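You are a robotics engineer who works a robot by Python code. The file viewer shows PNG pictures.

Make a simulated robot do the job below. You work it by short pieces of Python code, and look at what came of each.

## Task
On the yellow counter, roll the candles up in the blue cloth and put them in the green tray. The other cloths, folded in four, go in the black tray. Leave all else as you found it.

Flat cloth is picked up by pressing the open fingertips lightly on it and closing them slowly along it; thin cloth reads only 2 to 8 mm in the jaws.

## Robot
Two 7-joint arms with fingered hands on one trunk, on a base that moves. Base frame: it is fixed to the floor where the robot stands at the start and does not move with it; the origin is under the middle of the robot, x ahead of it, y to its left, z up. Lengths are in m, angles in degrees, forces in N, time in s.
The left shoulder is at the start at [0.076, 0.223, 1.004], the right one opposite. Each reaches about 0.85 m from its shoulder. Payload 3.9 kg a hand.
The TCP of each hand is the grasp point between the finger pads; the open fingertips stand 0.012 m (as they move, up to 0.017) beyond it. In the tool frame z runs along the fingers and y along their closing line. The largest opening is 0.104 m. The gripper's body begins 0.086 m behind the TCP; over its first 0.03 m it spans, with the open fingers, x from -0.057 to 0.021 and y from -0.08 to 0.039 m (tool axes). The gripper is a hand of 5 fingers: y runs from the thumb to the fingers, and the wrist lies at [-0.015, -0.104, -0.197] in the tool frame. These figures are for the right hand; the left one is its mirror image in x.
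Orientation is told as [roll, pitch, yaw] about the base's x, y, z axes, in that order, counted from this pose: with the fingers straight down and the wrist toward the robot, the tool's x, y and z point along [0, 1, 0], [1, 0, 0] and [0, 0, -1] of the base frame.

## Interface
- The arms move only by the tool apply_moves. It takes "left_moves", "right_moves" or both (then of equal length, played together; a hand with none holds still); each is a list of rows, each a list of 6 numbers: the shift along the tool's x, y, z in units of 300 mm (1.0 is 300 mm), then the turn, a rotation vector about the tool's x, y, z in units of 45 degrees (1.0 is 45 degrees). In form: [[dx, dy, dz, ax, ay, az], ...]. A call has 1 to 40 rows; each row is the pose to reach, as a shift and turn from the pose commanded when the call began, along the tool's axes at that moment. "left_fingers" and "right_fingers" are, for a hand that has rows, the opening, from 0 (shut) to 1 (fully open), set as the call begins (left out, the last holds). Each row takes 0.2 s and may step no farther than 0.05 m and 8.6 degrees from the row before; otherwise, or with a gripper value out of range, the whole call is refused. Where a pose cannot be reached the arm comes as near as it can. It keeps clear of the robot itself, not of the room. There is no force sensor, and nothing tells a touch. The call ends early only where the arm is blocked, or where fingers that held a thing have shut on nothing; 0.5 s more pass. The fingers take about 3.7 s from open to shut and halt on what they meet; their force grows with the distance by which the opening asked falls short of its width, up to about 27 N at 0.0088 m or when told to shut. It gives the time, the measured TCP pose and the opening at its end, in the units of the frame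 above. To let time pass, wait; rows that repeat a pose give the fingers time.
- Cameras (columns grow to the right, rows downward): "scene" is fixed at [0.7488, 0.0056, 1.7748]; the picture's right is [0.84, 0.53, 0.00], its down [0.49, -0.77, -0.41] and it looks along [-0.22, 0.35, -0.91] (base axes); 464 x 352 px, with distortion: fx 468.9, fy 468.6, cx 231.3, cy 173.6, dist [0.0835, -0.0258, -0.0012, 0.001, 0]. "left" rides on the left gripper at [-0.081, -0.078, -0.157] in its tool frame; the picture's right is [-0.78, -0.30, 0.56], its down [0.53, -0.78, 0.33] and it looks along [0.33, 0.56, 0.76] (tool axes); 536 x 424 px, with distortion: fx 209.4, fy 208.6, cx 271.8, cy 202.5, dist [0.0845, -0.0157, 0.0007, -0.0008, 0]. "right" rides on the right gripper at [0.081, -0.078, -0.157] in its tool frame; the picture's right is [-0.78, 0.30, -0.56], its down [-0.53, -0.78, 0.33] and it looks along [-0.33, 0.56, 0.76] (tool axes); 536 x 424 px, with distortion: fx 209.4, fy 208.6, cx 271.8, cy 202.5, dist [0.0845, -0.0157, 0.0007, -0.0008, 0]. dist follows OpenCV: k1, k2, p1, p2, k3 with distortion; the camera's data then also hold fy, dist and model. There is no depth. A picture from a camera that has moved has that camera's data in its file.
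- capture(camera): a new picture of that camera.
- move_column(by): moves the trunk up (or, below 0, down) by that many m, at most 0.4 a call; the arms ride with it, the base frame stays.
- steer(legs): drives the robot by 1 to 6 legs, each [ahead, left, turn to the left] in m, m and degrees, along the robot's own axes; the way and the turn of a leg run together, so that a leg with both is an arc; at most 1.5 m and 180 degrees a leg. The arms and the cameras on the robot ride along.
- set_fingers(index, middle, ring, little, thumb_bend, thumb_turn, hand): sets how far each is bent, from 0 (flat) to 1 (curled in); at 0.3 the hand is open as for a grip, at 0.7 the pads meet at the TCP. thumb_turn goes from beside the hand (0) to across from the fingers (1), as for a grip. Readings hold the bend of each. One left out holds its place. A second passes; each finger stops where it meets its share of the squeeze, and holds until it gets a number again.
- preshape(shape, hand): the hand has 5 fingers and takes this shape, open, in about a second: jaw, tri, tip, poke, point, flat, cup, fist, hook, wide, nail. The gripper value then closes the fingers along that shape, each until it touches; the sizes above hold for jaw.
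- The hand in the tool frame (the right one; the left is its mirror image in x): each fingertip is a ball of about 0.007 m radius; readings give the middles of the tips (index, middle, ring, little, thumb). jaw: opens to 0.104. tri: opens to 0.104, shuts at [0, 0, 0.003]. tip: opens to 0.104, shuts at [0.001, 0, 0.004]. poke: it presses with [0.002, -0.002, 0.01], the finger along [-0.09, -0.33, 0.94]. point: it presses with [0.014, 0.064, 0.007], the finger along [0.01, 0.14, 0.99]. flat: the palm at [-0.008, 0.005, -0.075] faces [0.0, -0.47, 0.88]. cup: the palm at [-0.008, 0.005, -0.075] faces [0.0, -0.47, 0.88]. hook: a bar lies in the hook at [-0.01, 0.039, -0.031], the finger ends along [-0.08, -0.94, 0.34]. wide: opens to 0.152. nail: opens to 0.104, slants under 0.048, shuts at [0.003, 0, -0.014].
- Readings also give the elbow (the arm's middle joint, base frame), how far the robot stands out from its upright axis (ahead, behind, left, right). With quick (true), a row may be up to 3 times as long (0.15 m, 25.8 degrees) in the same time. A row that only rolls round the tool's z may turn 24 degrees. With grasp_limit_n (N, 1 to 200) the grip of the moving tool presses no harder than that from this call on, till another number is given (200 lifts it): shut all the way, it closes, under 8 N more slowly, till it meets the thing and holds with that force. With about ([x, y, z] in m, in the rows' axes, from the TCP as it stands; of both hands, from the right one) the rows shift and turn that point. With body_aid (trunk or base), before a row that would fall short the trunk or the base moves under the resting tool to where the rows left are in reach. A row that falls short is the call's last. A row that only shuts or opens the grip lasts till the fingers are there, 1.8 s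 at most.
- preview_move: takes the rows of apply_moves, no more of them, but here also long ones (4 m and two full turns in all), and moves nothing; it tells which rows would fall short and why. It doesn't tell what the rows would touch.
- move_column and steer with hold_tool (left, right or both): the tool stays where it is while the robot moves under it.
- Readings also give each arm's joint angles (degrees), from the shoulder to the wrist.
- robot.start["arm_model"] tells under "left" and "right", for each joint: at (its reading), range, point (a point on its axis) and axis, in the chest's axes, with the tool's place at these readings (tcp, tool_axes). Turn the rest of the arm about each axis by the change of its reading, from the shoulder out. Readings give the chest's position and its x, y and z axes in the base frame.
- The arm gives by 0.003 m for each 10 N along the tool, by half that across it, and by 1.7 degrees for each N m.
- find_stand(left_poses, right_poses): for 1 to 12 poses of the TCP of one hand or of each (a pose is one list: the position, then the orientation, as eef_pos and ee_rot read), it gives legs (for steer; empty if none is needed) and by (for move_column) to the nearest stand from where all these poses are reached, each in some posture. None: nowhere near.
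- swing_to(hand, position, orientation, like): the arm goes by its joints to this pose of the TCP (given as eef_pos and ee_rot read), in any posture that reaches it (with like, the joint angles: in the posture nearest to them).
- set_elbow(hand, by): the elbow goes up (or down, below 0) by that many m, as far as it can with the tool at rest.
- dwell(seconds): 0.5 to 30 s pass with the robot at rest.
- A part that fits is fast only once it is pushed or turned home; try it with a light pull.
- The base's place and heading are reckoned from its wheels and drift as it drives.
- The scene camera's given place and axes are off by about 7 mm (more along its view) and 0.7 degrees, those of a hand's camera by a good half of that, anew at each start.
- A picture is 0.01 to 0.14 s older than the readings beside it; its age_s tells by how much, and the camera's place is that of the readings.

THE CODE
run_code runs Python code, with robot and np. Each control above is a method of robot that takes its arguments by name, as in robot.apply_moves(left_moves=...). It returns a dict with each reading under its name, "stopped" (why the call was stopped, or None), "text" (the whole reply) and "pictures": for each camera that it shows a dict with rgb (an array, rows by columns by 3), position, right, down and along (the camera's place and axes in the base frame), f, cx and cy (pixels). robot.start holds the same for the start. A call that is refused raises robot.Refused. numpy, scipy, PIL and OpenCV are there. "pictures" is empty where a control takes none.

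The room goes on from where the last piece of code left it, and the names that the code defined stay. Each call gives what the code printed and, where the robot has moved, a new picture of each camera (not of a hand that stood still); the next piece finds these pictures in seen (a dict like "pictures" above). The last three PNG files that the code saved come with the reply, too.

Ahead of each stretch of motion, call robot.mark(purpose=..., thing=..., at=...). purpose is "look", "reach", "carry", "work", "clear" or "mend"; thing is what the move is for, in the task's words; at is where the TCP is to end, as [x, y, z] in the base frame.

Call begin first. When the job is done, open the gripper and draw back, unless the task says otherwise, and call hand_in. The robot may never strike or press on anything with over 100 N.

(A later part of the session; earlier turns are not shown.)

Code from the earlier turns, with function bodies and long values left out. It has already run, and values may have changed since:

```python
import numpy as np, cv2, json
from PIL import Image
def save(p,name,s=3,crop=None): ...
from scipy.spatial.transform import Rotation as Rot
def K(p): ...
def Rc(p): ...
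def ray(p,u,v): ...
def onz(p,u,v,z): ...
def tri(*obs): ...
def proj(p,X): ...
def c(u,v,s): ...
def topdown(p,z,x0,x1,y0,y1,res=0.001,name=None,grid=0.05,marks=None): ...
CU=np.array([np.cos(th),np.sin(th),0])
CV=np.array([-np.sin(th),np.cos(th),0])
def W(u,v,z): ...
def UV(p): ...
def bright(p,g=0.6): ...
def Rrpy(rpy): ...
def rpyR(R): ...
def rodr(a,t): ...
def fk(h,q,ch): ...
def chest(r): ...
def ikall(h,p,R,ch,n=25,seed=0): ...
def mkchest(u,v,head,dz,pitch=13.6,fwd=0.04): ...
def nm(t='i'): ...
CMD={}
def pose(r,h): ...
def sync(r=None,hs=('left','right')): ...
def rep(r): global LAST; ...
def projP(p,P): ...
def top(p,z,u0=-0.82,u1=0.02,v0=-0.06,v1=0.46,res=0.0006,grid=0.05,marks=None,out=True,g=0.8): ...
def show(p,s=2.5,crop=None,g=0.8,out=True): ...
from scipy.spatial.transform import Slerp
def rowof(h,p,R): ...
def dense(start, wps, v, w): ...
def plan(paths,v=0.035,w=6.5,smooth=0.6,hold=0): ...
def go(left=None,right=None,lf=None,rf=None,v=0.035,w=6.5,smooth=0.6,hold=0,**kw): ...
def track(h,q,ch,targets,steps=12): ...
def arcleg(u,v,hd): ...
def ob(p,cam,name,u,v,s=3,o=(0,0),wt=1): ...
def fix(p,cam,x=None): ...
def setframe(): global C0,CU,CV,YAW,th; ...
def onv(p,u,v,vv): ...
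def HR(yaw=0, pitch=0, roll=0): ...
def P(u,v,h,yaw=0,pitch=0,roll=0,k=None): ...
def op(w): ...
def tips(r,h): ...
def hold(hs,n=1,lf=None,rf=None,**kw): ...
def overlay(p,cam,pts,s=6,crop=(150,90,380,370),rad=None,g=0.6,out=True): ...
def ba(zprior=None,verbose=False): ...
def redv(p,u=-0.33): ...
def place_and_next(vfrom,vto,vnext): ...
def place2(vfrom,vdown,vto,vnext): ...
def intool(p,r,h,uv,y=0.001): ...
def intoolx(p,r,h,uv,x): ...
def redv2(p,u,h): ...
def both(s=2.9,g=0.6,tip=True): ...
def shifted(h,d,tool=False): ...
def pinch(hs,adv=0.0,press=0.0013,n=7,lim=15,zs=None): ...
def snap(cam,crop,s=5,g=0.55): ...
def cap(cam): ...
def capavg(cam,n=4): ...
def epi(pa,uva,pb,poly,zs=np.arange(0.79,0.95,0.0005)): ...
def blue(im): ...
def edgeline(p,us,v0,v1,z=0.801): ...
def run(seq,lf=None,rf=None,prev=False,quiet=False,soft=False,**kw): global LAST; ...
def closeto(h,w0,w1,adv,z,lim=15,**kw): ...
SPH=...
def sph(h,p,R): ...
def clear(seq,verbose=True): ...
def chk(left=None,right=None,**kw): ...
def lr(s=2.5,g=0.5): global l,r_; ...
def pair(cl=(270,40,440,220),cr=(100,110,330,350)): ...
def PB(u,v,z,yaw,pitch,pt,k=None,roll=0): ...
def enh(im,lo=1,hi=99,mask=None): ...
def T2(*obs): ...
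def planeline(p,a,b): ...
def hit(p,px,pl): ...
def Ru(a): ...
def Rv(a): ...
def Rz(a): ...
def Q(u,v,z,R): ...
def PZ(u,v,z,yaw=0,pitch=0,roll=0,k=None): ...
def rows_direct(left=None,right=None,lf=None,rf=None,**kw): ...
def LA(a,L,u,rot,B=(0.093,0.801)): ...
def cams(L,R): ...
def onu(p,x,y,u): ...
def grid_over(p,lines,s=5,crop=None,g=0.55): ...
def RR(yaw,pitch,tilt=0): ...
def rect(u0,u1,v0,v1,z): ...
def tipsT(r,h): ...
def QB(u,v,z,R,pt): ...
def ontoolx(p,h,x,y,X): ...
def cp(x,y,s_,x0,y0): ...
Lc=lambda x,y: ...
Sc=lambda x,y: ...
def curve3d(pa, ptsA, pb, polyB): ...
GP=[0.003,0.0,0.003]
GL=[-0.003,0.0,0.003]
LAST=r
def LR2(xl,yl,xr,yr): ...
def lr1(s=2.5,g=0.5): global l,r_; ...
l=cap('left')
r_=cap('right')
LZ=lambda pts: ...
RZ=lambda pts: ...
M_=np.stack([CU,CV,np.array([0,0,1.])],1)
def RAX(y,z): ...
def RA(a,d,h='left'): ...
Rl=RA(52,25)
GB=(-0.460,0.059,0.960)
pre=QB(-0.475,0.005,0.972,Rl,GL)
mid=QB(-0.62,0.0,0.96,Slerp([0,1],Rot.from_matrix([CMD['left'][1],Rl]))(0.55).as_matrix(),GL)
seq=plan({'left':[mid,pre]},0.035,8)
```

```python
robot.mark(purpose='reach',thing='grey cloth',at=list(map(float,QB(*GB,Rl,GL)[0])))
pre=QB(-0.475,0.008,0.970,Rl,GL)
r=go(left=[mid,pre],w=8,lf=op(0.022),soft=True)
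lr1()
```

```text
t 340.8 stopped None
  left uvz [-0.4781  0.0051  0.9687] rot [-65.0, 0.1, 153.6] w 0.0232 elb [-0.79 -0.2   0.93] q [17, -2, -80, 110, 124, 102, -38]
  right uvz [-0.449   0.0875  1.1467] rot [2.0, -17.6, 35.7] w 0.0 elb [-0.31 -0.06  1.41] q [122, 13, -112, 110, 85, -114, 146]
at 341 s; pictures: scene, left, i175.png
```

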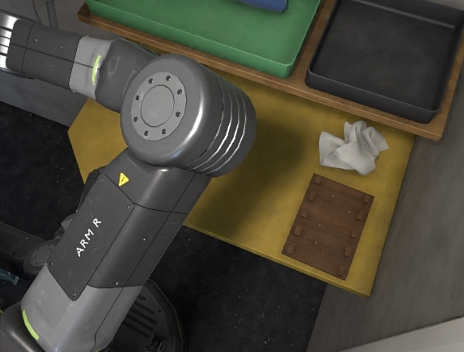

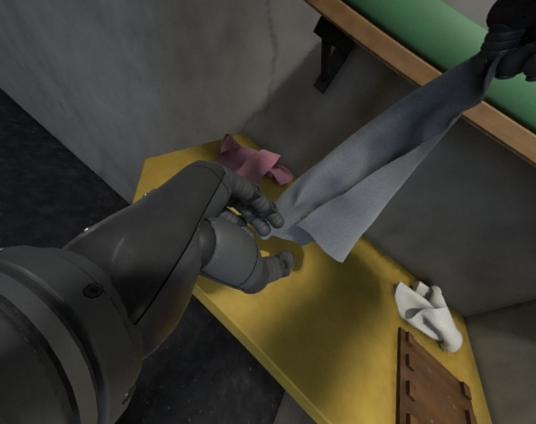

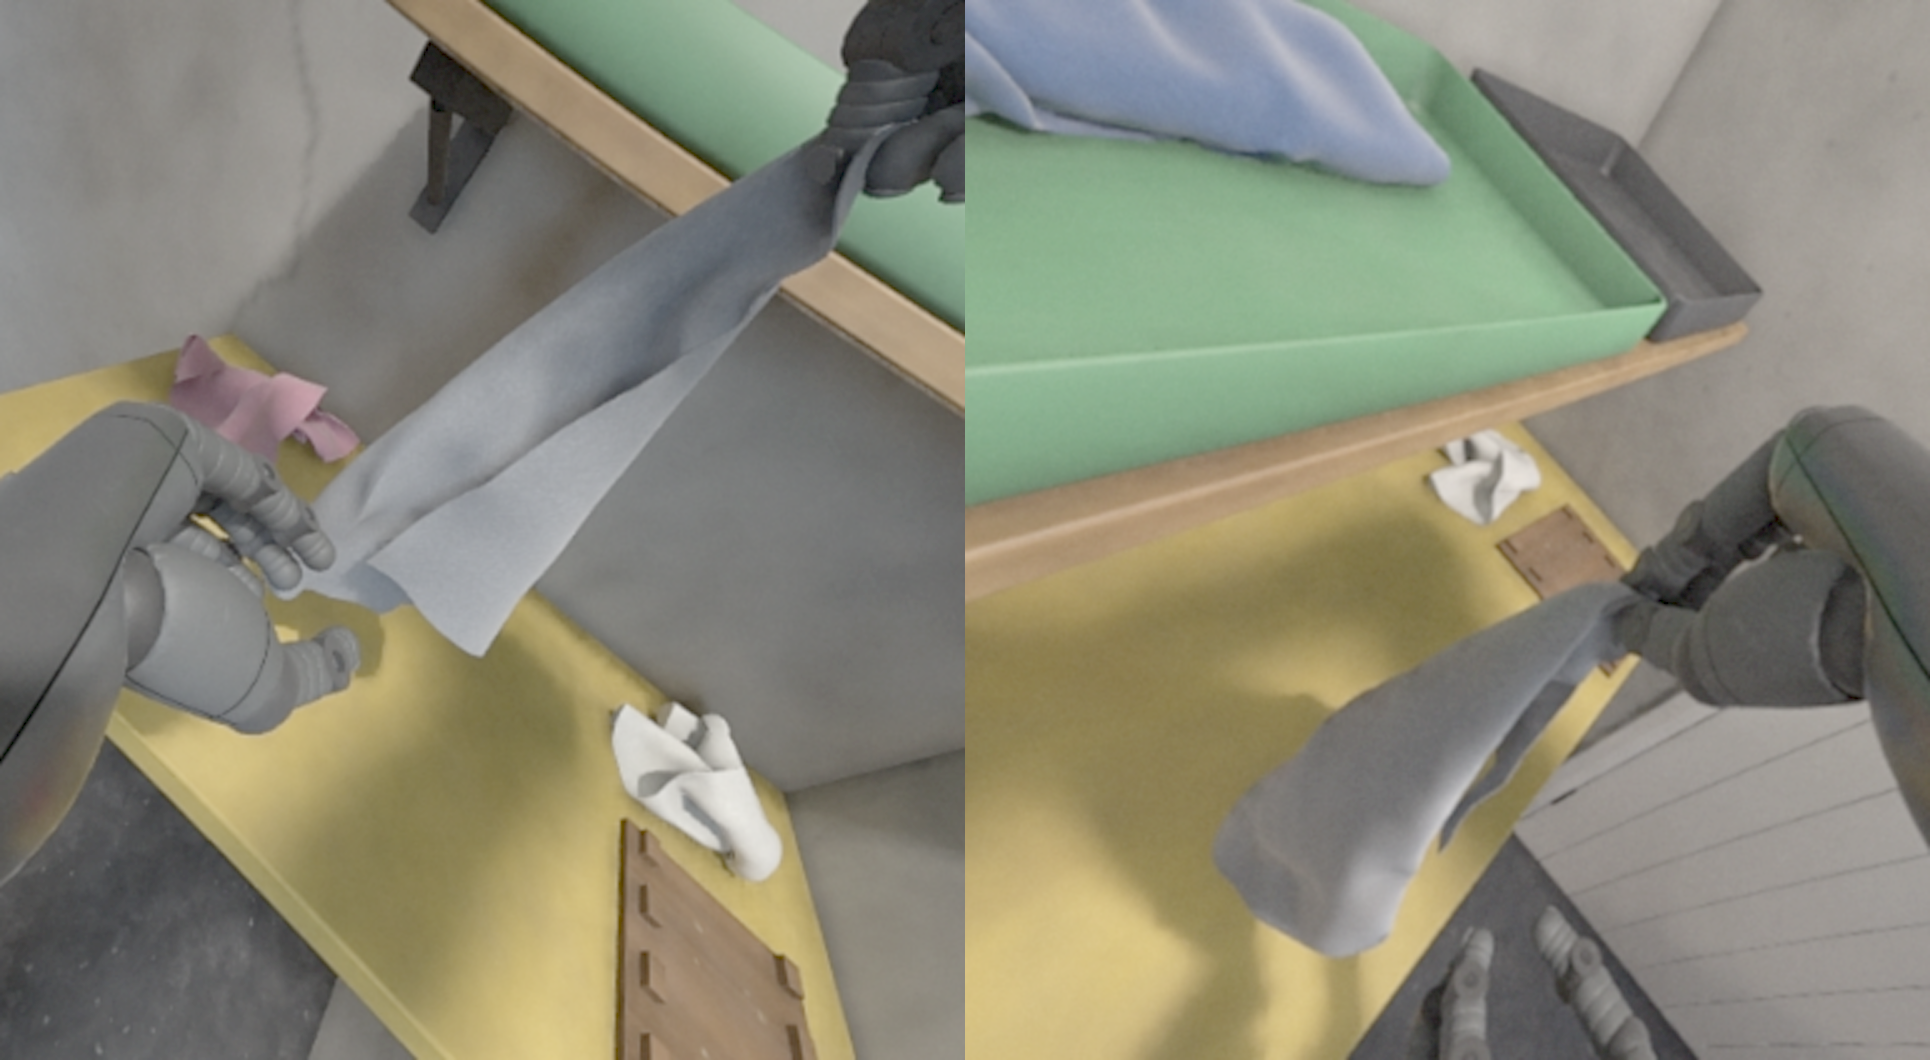

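```python
show(l,8,(250,140,400,280),0.5)
print('corner',LR2(368,562,1441,849))
print('fold tip',LR2(481,655,1441,849))
LZ=lambda pts:[cp(x,y,2.5,150,0) for x,y in pts]
RZ=lambda pts:[cp(x-965,y,2.5,0,0) for x,y in pts]
Bp=tuple(LR2(368,562,1441,849)[0])
o,d=ray(l,*cp(368,562,2.5,150,0));l1=[tuple(UV(o+d*t)) for t in np.linspace(0.17,0.23,7)]
o,d=ray(l,*cp(481,655,2.5,150,0));l2=[tuple(UV(o+d*t)) for t in np.linspace(0.17,0.23,7)]
print(np.round(l1,3),np.round(l2,3))
grid_over(r_,[(l1,(255,0,0),'c'),(l2,(0,255,0),'f')]+[([q],(255,0,0),'') for q in l1]+[([q],(0,255,0),'') for q in l2],7,(120,250,290,424));
```

```text
corner (array([-0.4719,  0.0604,  0.9545]), [0.0016, 0.0016])
fold tip (array([-0.4396,  0.0554,  0.9529]), [0.0315, 0.0315])
[[-0.475  0.002  1.002]
 [-0.474  0.01   0.996]
 [-0.474  0.018  0.99 ]
 [-0.473  0.025  0.984]
 [-0.472  0.033  0.977]
 [-0.472  0.041  0.971]
 [-0.471  0.049  0.965]] [[-0.433 -0.003  1.008]
 [-0.43   0.004  1.002]
 [-0.427  0.012  0.996]
 [-0.424  0.019  0.99 ]
 [-0.421  0.027  0.984]
 [-0.418  0.034  0.979]
 [-0.415  0.042  0.973]]
at 341 s; pictures: im176.png, i177.png
```

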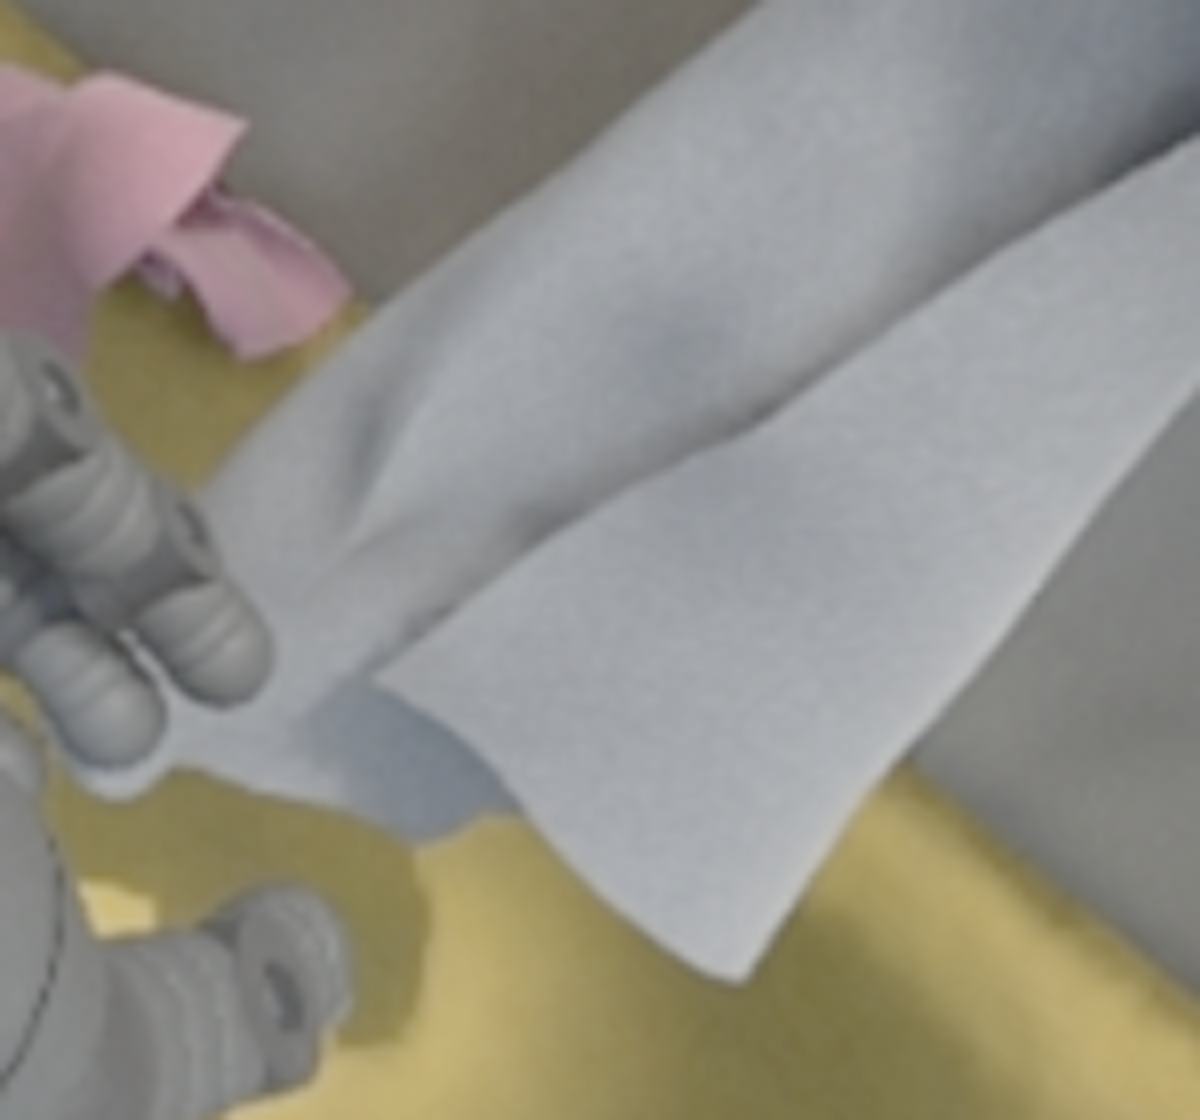

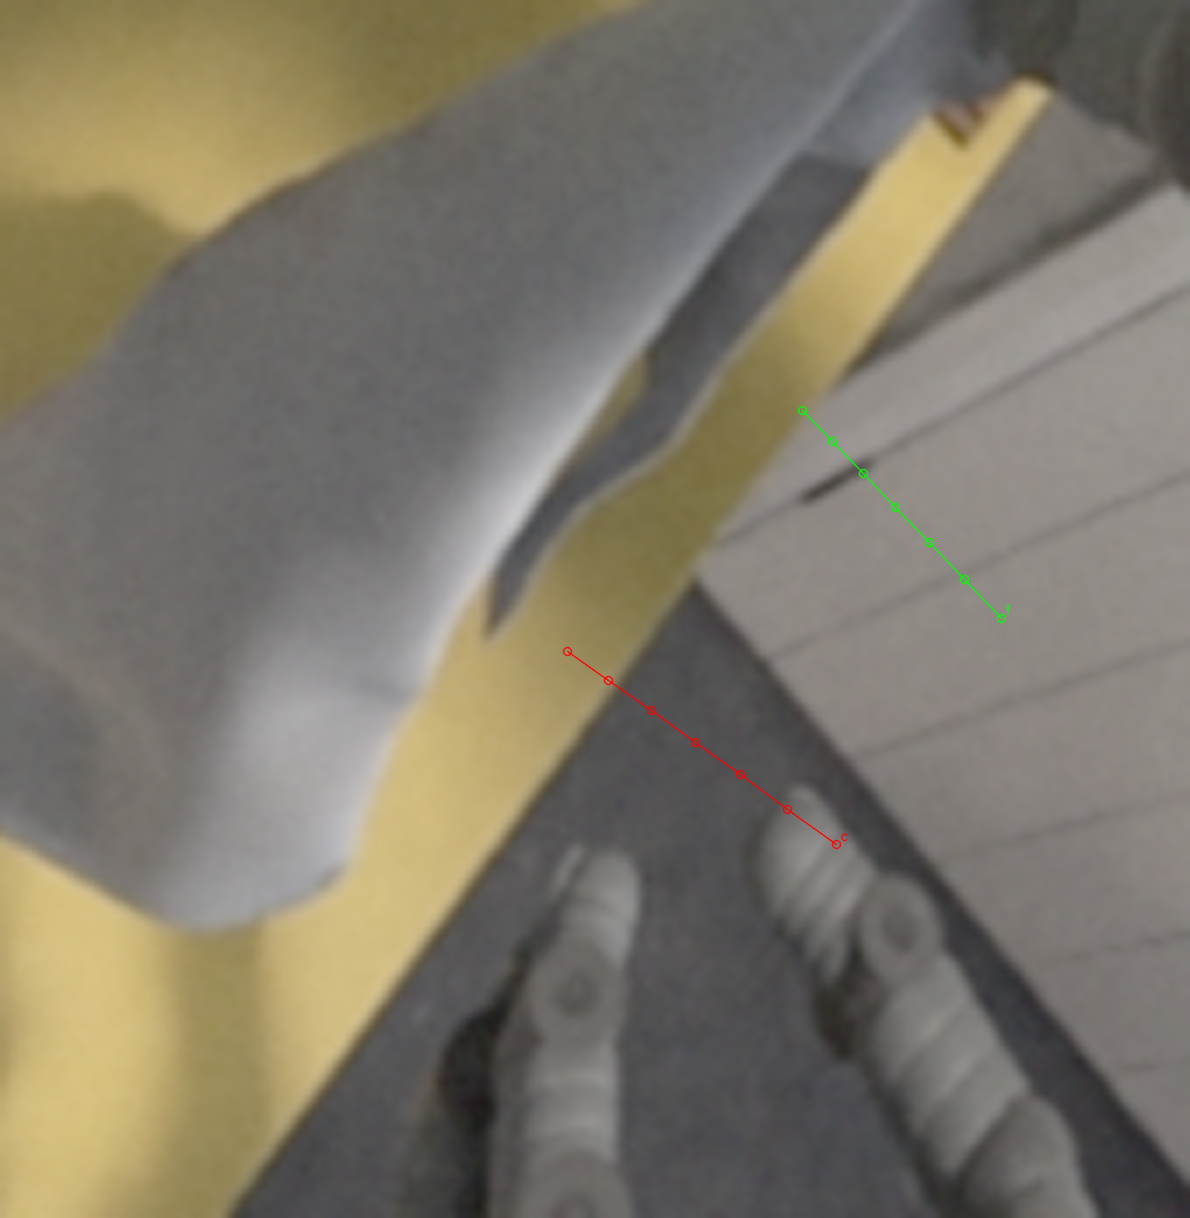

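```python
r=go(left=[QB(-0.471,0.040,0.967,Rl,GL),QB(-0.469,0.055,0.966,Rl,GL)+(0.6,),QB(-0.459,0.064,0.966,Rl,GL)+(0.5,)],v=0.02,smooth=0.4,soft=True)
l=cap('left');r_=cap('right')
Image.fromarray(np.hstack([show(l,7,(230,170,360,300),.5,False),show(r_,7,(130,270,260,400),.45,False)])).save(nm())
```

```text
t 342.5 stopped None
  left uvz [-0.462   0.0613  0.9642] rot [-65.0, 0.1, 153.6] w 0.0232 elb [-0.79 -0.14  0.96] q [29, -3, -80, 103, 136, 101, -31]
  right uvz [-0.4491  0.0878  1.1465] rot [1.9, -17.6, 35.7] w 0.0 elb [-0.31 -0.06  1.41] q [122, 13, -112, 110, 85, -114, 146]
at 344 s; pictures: scene, left, i178.png
```

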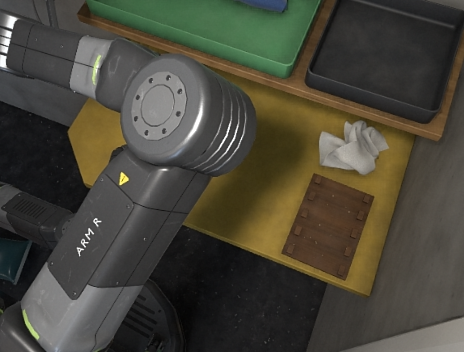

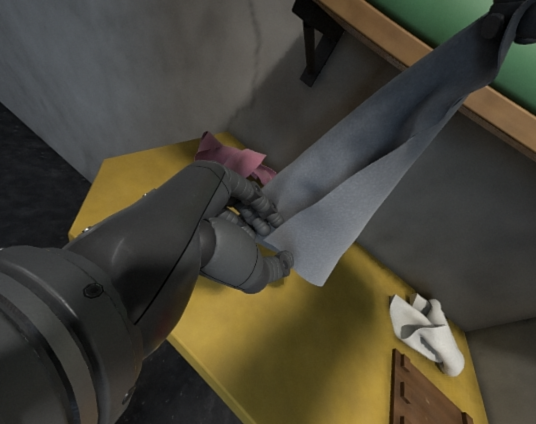

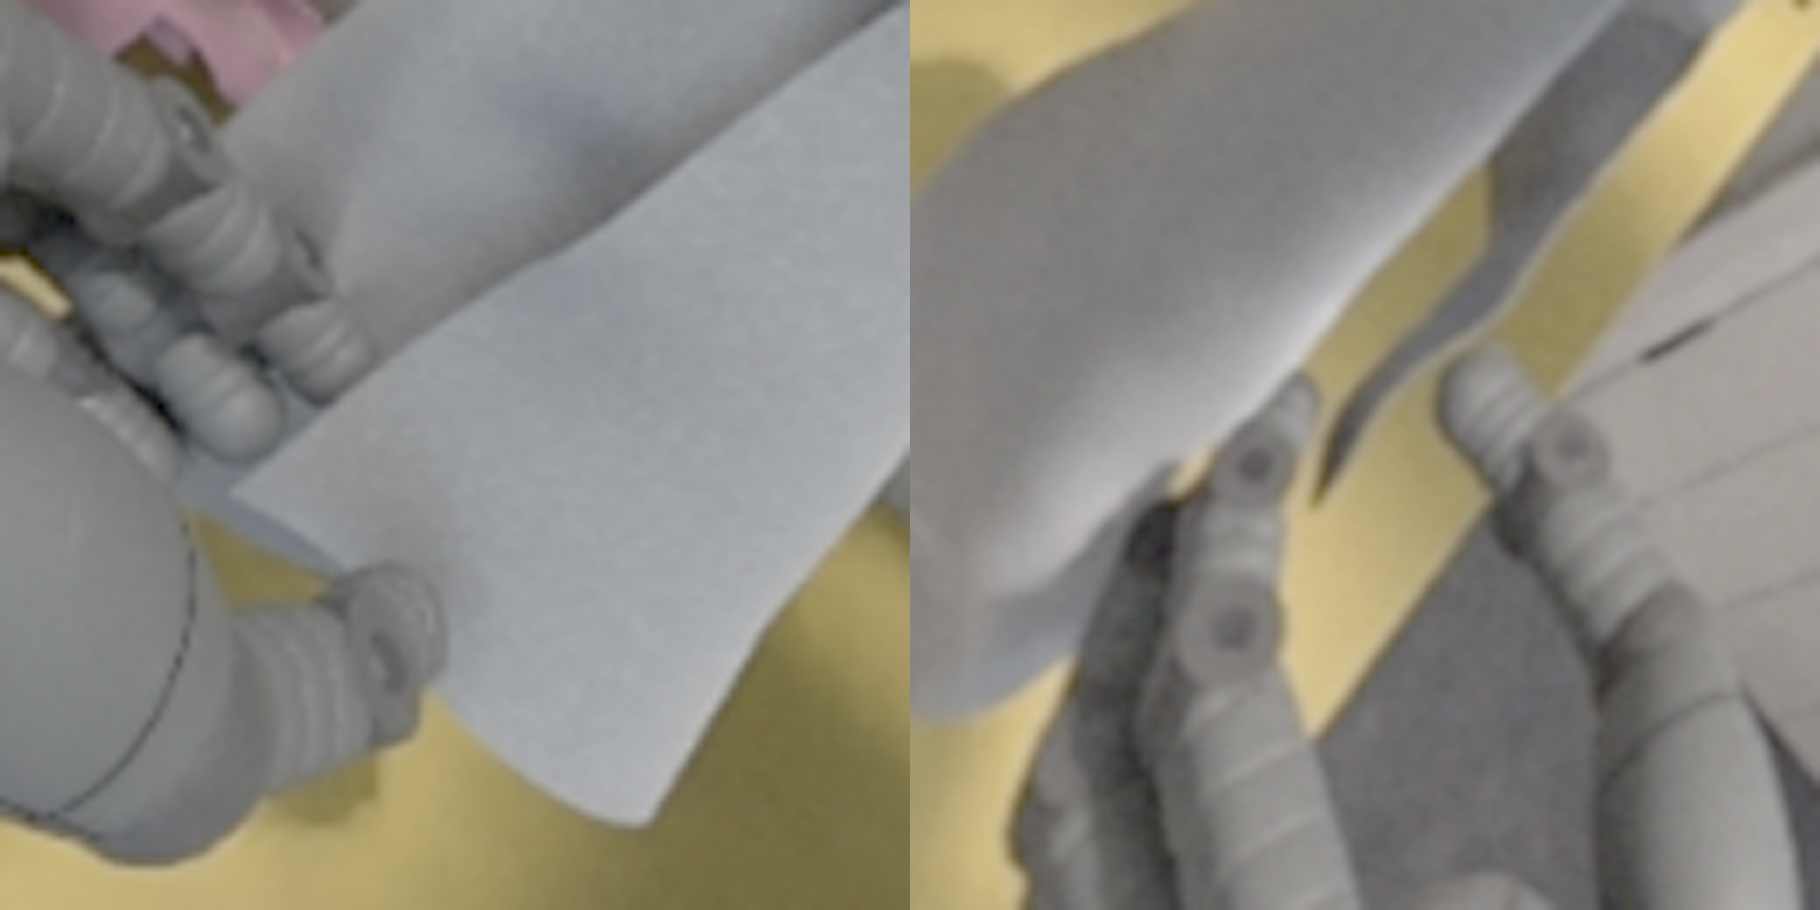

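```python
r=run({'left':[QB(-0.4585,0.0645,0.966,Rl,GL)]*5},lf=0.0,soft=True,grasp_limit_n=20)
l=cap('left');r_=cap('right')
Image.fromarray(np.hstack([show(l,7,(230,170,360,300),.5,False),show(r_,7,(130,270,260,400),.45,False)])).save(nm())
UC=-0.47
def two(v,z,pitch,yl,yr,w=0.186,uc=None,tl=0,tr=0):
    uc=UC if uc is None else uc
    return QB(uc-w/2,v,z,RR(yl,pitch,tl),GL),QB(uc+w/2,v,z,RR(yr,pitch,tr),GP)
def chk2(ps,**kw): chk(left=[p[0] for p in ps],right=[p[1] for p in ps],**kw)
a=two(0.06,1.08,30,-25,25)
b=two(-0.025,1.05,25,-30,35)
c=two(-0.02,0.97,35,-25,28)
d=two(0.10,0.87,42,-18,18)
e=two(0.225,0.85,42,-18,18)
f=two(0.12,0.88,45,-18,18)
g=two(-0.01,0.82,50,-20,20)
chk2([a],w=8);chk2([a,b],w=8);chk2([a,b,c,d,e,f,g],w=8)
```

```text
t 346.2 stopped None
  left uvz [-0.4614  0.0618  0.964 ] rot [-65.0, 0.1, 153.5] w 0.0 elb [-0.79 -0.13  0.96] q [30, -2, -81, 102, 138, 102, -30]
  right uvz [-0.449   0.0879  1.1465] rot [1.9, -17.6, 35.7] w 0.0 elb [-0.31 -0.06  1.41] q [122, 13, -112, 110, 85, -114, 146]
clear {'hands': (0.015, 8, (5, 5))}
14 rows right hand would fall short: row 8, 9, 10, 11, 12, 13, 14 (row 8: joint 4 at its end (1 is at the shoulder); short by 0.008 m and 6.0 degrees; another posture of the arm reaches the last pose; with body_aid the robot looks for a place from which the rows are in reach)
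left 
clear {'hands': (0.015, 5, (5, 0))}
16 rows left hand would fall short: row 14, 15, 16 (row 14: joint 4, 5 at its end (1 is at the shoulder); short by 0.022 m and 2.0 degrees; the last pose is in reach with the trunk moved by -0.2 m; with body_aid the robot looks for a place from which the rows are in reach)
right hand would fall short: row 8, 9, 10, 11, 12, 13, 14, 15, 16 (row 8: joint 4 at its end (1 is at the shoulder); short by 0.01 m and 8.0 degrees; the last pose is in reach with the trunk moved by -0.2 m; with body_aid the robot looks for a place from which the rows are in reach)
left 
clear {('left', 'counter'): (0.028, 30, 9), ('right', 'counter'): (0.028, 30, 9), 'hands': (0.015, 5, (5, 0))}
34 rows left hand would fall short: row 14, 15, 16 (row 14: joint 4, 5 at its end (1 is at the shoulder); short by 0.019 m and 1.0 degrees; another posture of the arm reaches the last pose; with body_aid the robot looks for a place from which the rows are in reach)
right hand would fall short: row 8, 9, 10, 11, 12, 13, 14, 15, 16, 17, 18, 19, 20 (row 8: joint 4 at its end (1 is at the shoulder); short by 0.01 m and 8.0 degrees; another posture of the arm reaches the last pose; with body_aid the robot looks for a place from which the rows are in reach)
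left
at 347 s; pictures: scene, left, i179.png
```

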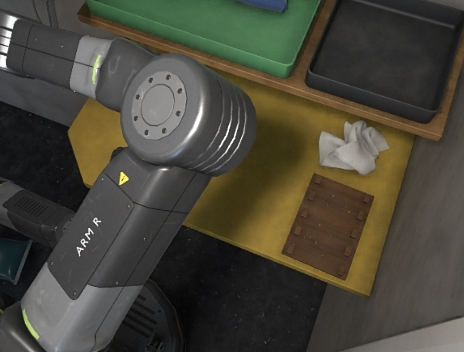

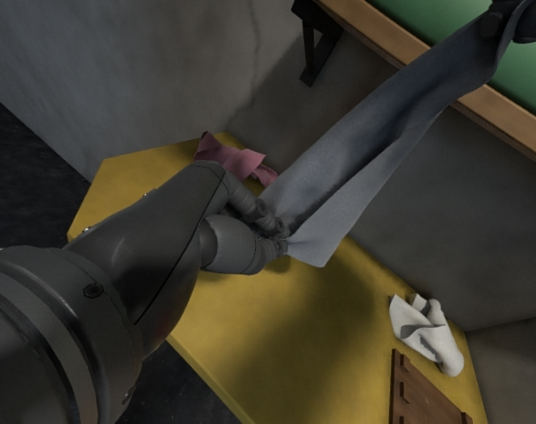

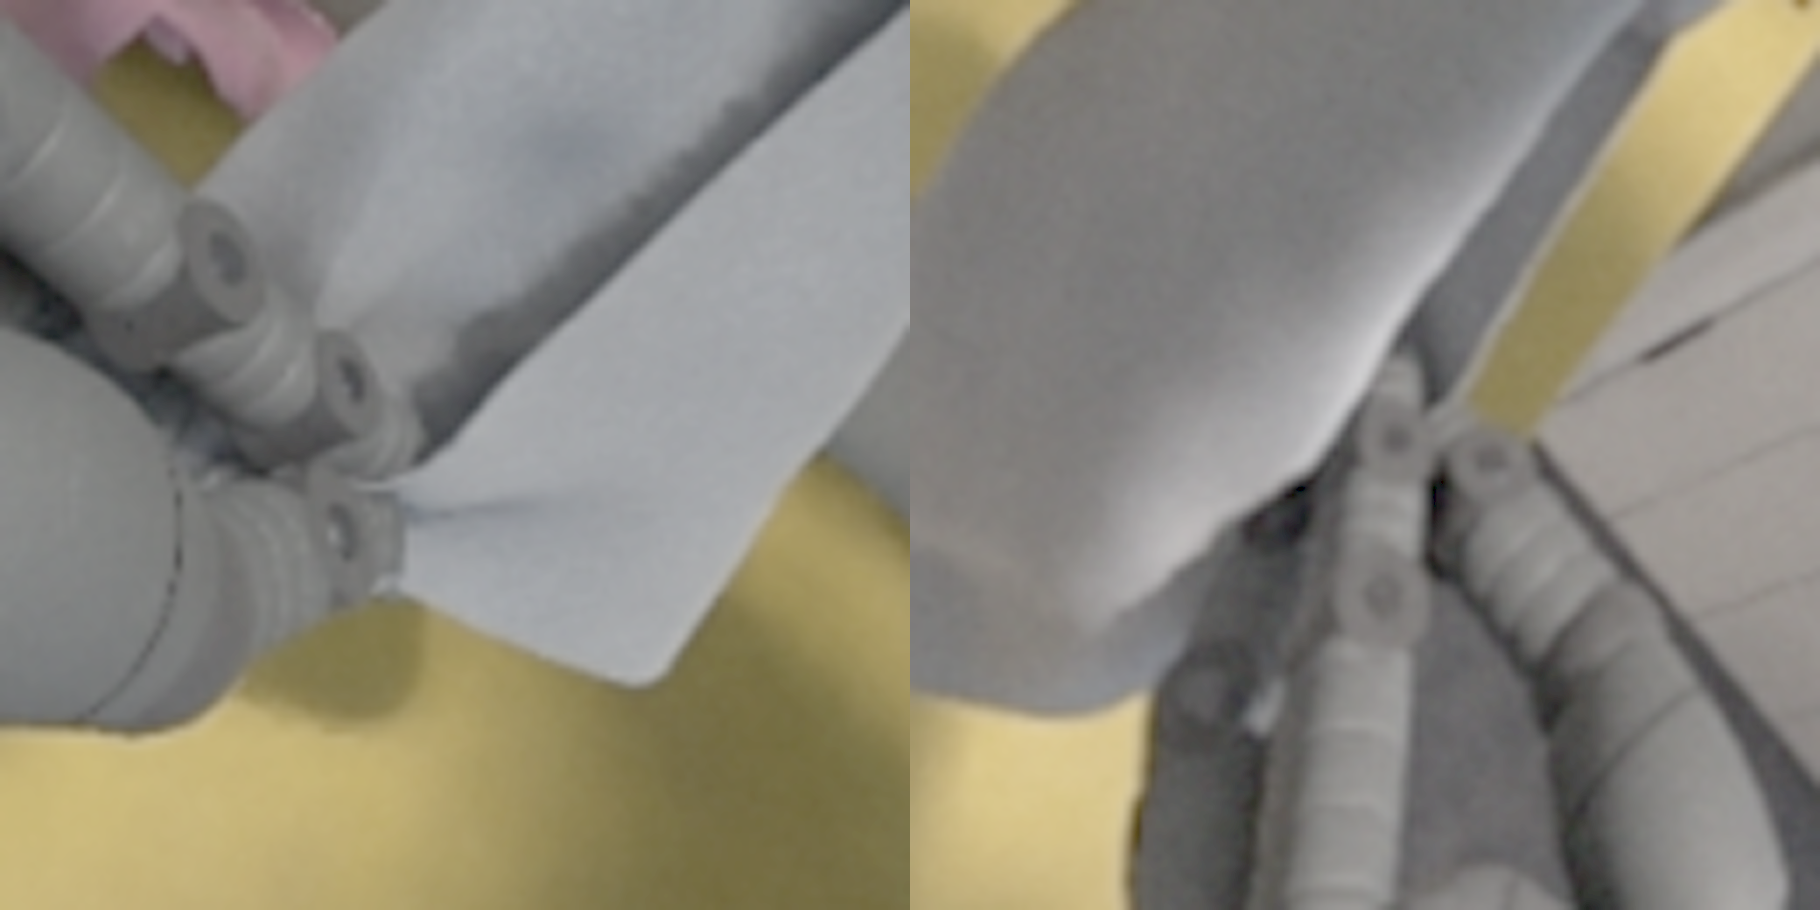

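```python
AM=robot.start['arm_model']
def fk(h,q):
    m=AM[h];T=np.eye(4);pts=[]
    for i in range(7):
        a=np.array(m['axis'][i]);a/=np.linalg.norm(a);p=np.array(m['point'][i])
        pts.append(T[:3,:3]@p+T[:3,3])
        R=Rot.from_rotvec(a*np.radians(q[i]-m['at'][i])).as_matrix();A=np.eye(4);A[:3,:3]=R;A[:3,3]=p-R@p;T=T@A
    return T[:3,:3]@np.array(m['tcp'])+T[:3,3],T[:3,:3]@np.array(m['tool_axes']).T,np.array(pts)
def chest(r): return np.array(r['chest position']),np.array(r['chest axes']).T
cpos,cR=chest(LAST)
for h in('left','right'):
    q=LAST[h+'_joint angles'];p,R,pts=fk(h,q);print(h,(cpos+cR@p).round(4),LAST[h+'_eef_pos'],np.degrees(Rot.from_matrix((cR@R).T@CMD[h][1]).magnitude()))
    print([UV(cpos+cR@x).round(3).tolist() for x in pts]); print(AM[h]['range'])
    for q4 in (144,135,120,20):
        qq=list(q);qq[3]=q4;pts=fk(h,qq)[2];print(q4,np.linalg.norm(pts[5]-pts[1]).round(3),end='; ')
    print(R.T@(fk(h,q)[2][5]-p))
```

```text
left [0.4081 0.2645 0.9651] [0.407, 0.2671, 0.964] 0.12949744281971
[[-0.766, -0.303, 1.242], [-0.835, -0.296, 1.242], [-0.826, -0.247, 1.157], [-0.786, -0.133, 0.962], [-0.688, -0.132, 0.974], [-0.492, -0.151, 1.034], [-0.494, -0.1, 1.016]]
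[[-66.0, 170.0], [-23.0, 147.0], [-147.0, 147.0], [2.0, 144.0], [-164.0, 164.0], [-115.0, 115.0], [-172.0, 172.0]]
144 0.234; 135 0.279; 120 0.35; 20 0.627; [ 0.015  -0.1044 -0.1972]
right [0.4154 0.2925 1.1479] [0.414, 0.2952, 1.1465] 0.2312892176939979
[[-0.46, -0.332, 1.242], [-0.391, -0.339, 1.242], [-0.36, -0.26, 1.292], [-0.307, -0.067, 1.406], [-0.396, -0.033, 1.379], [-0.584, -0.0, 1.304], [-0.544, 0.019, 1.272]]
[[-66.0, 170.0], [-23.0, 147.0], [-147.0, 147.0], [2.0, 144.0], [-164.0, 164.0], [-115.0, 115.0], [-172.0, 172.0]]
144 0.234; 135 0.279; 120 0.35; 20 0.627; [-0.015  -0.1044 -0.1973]
at 347 s; pictures: none, as the robot has not moved
```

```python
robot.mark(purpose='carry',thing='grey cloth',at=list(map(float,W(-0.46,0.0,1.14))))
r=robot.steer(legs=[[-0.085,0,0]]);rep(r);sync(r);LAST=r
print(r['robot x, y, heading'])
a=two(0.02,1.09,30,-25,25)
b=two(-0.025,1.05,35,-25,30)
c=two(-0.025,0.97,40,-22,25)
chk2([a],w=8);chk2([a,b,c,d,e,f,g],w=8)
```

```text
t 348.5 stopped None
  left uvz [-0.469  -0.021   0.9638] rot [-65.0, 0.1, 153.5] w 0.0 elb [-0.79 -0.21  0.96] q [30, -2, -81, 102, 138, 102, -30]
  right uvz [-0.4565  0.0053  1.1464] rot [1.9, -17.6, 35.7] w 0.0 elb [-0.32 -0.15  1.41] q [122, 13, -112, 110, 85, -114, 146]
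[0.3441, -0.2267, 95.8]
clear {'hands': (0.015, 5, (5, 0))}
14 rows left hand would fall short: row 12, 13, 14 (row 12: the arm would meet the robot's body; short by 0.008 m and 4.0 degrees; another posture of the arm reaches the last pose; with body_aid the robot looks for a place from which the rows are in reach)
left 
clear {('left', 'counter'): (0.028, 29, 9), ('right', 'counter'): (0.028, 29, 9), 'hands': (0.015, 5, (5, 0))}
33 rows left hand would fall short: row 12 (row 12: the arm would meet the robot's body; short by 0.009 m and 6.0 degrees; another posture of the arm reaches the last pose; with body_aid the robot looks for a place from which the rows are in reach)
left
at 350 s; pictures: scene, right, left
```

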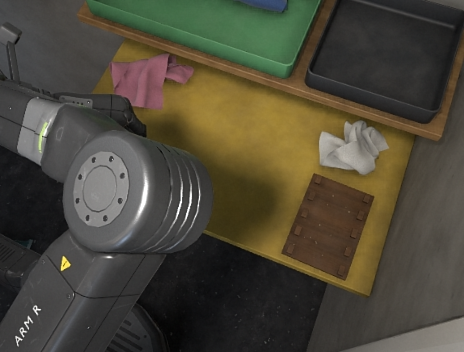

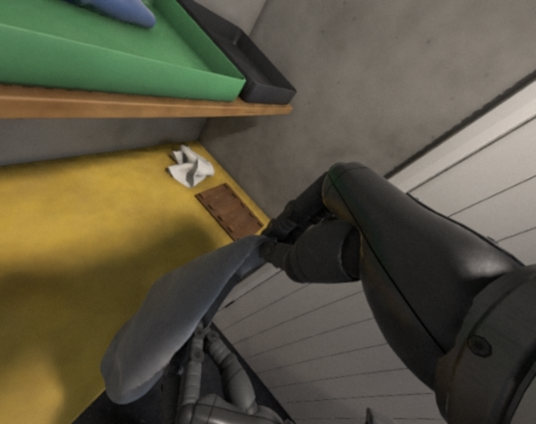

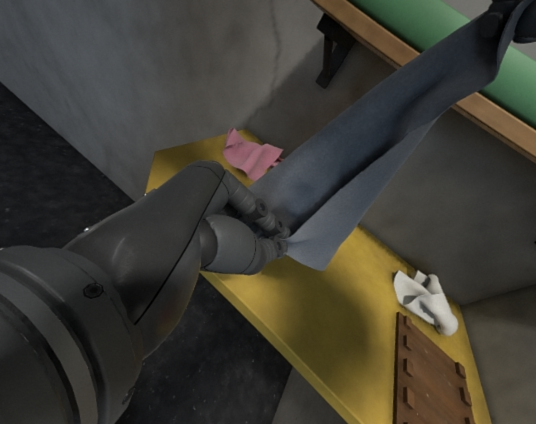

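```python
from scipy.optimize import least_squares
def ik(h,pose,q0,wq=1e-4,r=None):
    cpos,cR=chest(r or LAST);p=cR.T@(pose[0]-cpos);R=cR.T@pose[1];rg=np.array(AM[h]['range']);q0=np.clip(np.array(q0,float),rg[:,0]+.01,rg[:,1]-.01)
    def f(q):
        a,B,_=fk(h,q);return np.r_[a-p,0.2*Rot.from_matrix(B.T@R).as_rotvec(),wq*np.radians(q-q0)*20]
    s_=least_squares(f,q0,bounds=(rg[:,0],rg[:,1]),x_scale=50);return s_.x,np.linalg.norm(s_.fun[:6]),UV(cpos+cR@fk(h,s_.x)[2][3])
def iks(h,pose,n=25,seed=0):
    rs=np.random.RandomState(seed);rg=np.array(AM[h]['range']);out=[]
    for i in range(n):
        q,e,el=ik(h,pose,rs.uniform(rg[:,0]*0.8,rg[:,1]*0.8))
        if e<0.002: out.append((el[2],q,el))
    out.sort(key=lambda x:(x[1][5]>0,x[0]))
    for _,q,el in out: print(q.round().astype(int),el.round(2))
for nme,ps in (('a',a),('e',e),('g',g)):
    print(nme);iks('left',ps[0],16)
```

```text
a
[ 20 -12 -31 131 -12 -88   6] [-0.75 -0.26  0.95]
[ 24  -6 -34 131  -9 -89  14] [-0.79 -0.24  0.95]
[ 14 -23 -25 131 -16 -84  -7] [-0.7  -0.3   0.96]
[ 14 -23 -25 131 -16 -84  -7] [-0.7  -0.3   0.96]
[ 14 -23 -25 131 -16 -84  -7] [-0.7  -0.3   0.96]
[ 30   3 -40 131  -5 -90  25] [-0.83 -0.2   0.97]
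[ 30   3 -40 131  -5 -91  25] [-0.83 -0.2   0.97]
[ 37  10 -46 131  -1 -91  35] [-0.86 -0.17  0.99]
[  81   29  -88  131 -164   84  -96] [-0.95 -0.07  1.2 ]
[  81   29  -88  131 -164   84  -96] [-0.95 -0.07  1.2 ]
[  81   29  -88  131 -164   84  -96] [-0.95 -0.07  1.2 ]
e
[ 21 -16  -6  66  -9 -10  -3] [-0.74 -0.26  0.96]
[ 21 -16  -5  66  -6 -10  -7] [-0.74 -0.26  0.96]
[ 27   1 -35  66 -47 -21  66] [-0.82 -0.22  0.96]
[ 21 -21   2  66  14 -10 -35] [-0.72 -0.26  0.96]
[ 21 -22   3  66  18 -10 -40] [-0.71 -0.26  0.96]
[ 21 -23   6  66  23 -11 -48] [-0.71 -0.27  0.97]
[ 21 -23   6  66  24 -11 -49] [-0.71 -0.27  0.97]
[ 37  10 -58  66 -46 -31  88] [-0.86 -0.17  0.99]
[ 48  14 -79  66 -41 -40 103] [-0.88 -0.13  1.03]
[  30    5  -43   66  132   25 -105] [-0.84 -0.2   0.97]
g
[  5  18 -61  96 -80 -46  98] [-0.92 -0.34  0.93]
[ 18  23 -78  96 -71 -59 102] [-0.94 -0.27  0.95]
[ -23  -23   -9   96  116  -14 -143] [-0.72 -0.49  0.96]
[ 24  23 -87  96 -67 -66 104] [-0.94 -0.24  0.96]
[ -8   9 -43  96  87  29 -84] [-0.88 -0.41  0.92]
[-19  -9 -22  96  32   8 -47] [-0.79 -0.47  0.93]
[-20 -10 -22  96  29   8 -44] [-0.79 -0.48  0.93]
[-20 -12 -20  96  10   7 -27] [-0.78 -0.48  0.94]
[-21 -14 -18  96  -7   7 -11] [-0.77 -0.48  0.94]
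[-22 -16 -16  96 -24   8   4] [-0.76 -0.49  0.94]
at 350 s; pictures: none, as the robot has not moved
```

```python
a=two(0.02,1.085,38,-8,28)
b=two(-0.025,1.05,40,-8,28)
c=two(-0.025,0.97,42,-8,25)
d=two(0.10,0.865,42,-10,18)
e=two(0.225,0.845,42,-10,18)
f=two(0.12,0.88,45,-10,18)
g=two(-0.01,0.82,50,-10,20)
chk2([a],w=8);chk2([a,b,c,d,e,f,g],w=8)
seq=plan({'left':[a[0]],'right':[a[1]]},0.035,8)
print([round(float(np.linalg.norm((L_[0]+L_[1]@GL)-(R_[0]+R_[1]@GP))),3) for L_,R_ in zip(seq['left'],seq['right'])])
print(SPH[[0,5]])
```

```text
clear {'hands': (-0.006, 8, (5, 5))}
14 rows every row is in reach
left 
clear {('left', 'counter'): (0.029, 30, 9), ('right', 'counter'): (0.028, 30, 9), 'hands': (-0.005, 8, (5, 5))}
34 rows every row is in reach
left 
[0.173, 0.161, 0.15, 0.141, 0.135, 0.132, 0.133, 0.137, 0.144, 0.153, 0.166, 0.178, 0.186]
[[-0.015 -0.104 -0.197  0.068]
 [ 0.086 -0.086 -0.168  0.027]]
at 353 s; pictures: scene
```

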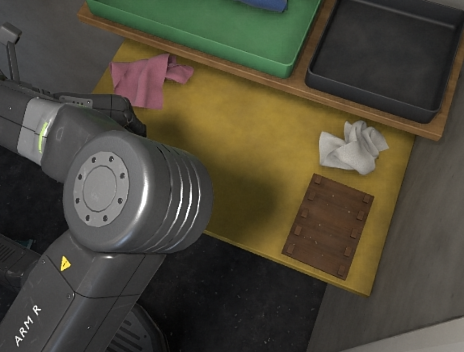

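```python
def SL(R0,R1,t): return Slerp([0,1],Rot.from_matrix([R0,R1]))(t).as_matrix()
m=(QB(-0.515,0.0,1.0,SL(CMD['left'][1],a[0][1],0.5),GL),QB(-0.395,0.025,1.125,SL(CMD['right'][1],a[1][1],0.75),GP))
chk2([m,a],w=8)
seq=plan({'left':[m[0],a[0]],'right':[m[1],a[1]]},0.035,8)
print([round(float(np.linalg.norm((L_[0]+L_[1]@GL)-(R_[0]+R_[1]@GP))),3) for L_,R_ in zip(seq['left'],seq['right'])])
```

```text
clear {'hands': (0.03, 10, (5, 5))}
16 rows every row is in reach
left 
[0.178, 0.174, 0.171, 0.168, 0.167, 0.167, 0.168, 0.17, 0.172, 0.17, 0.166, 0.166, 0.171, 0.179, 0.186]
at 353 s; pictures: scene
```

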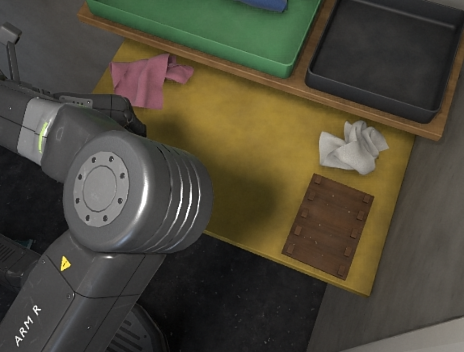

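```python
a=two(0.0,1.08,38,-8,28,w=0.184)
robot.mark(purpose='work',thing='grey cloth',at=list(map(float,a[1][0])))
chk2([m,a],w=7)
r=go(left=[m[0],a[0]],right=[m[1],a[1]],w=7,hold=1)
lr1(); s=cap('scene'); show(s,4,(60,20,360,300),0.6)
```

```text
clear {'hands': (0.029, 12, (5, 5))}
18 rows every row is in reach
left 
t 357.4 stopped None
  left uvz [-0.5648 -0.0024  1.083 ] rot [0.2, -38.0, 93.6] w 0.0 elb [-0.85 -0.16  1.  ] q [40, 8, -66, 131, 151, 104, -127]
  right uvz [-0.3758 -0.0011  1.084 ] rot [0.3, -38.1, 129.1] w 0.0 elb [-0.07 -0.39  1.25] q [107, 83, -123, 134, -2, -17, 86]
at 359 s; pictures: scene, right, left, i180.png, im181.png
```

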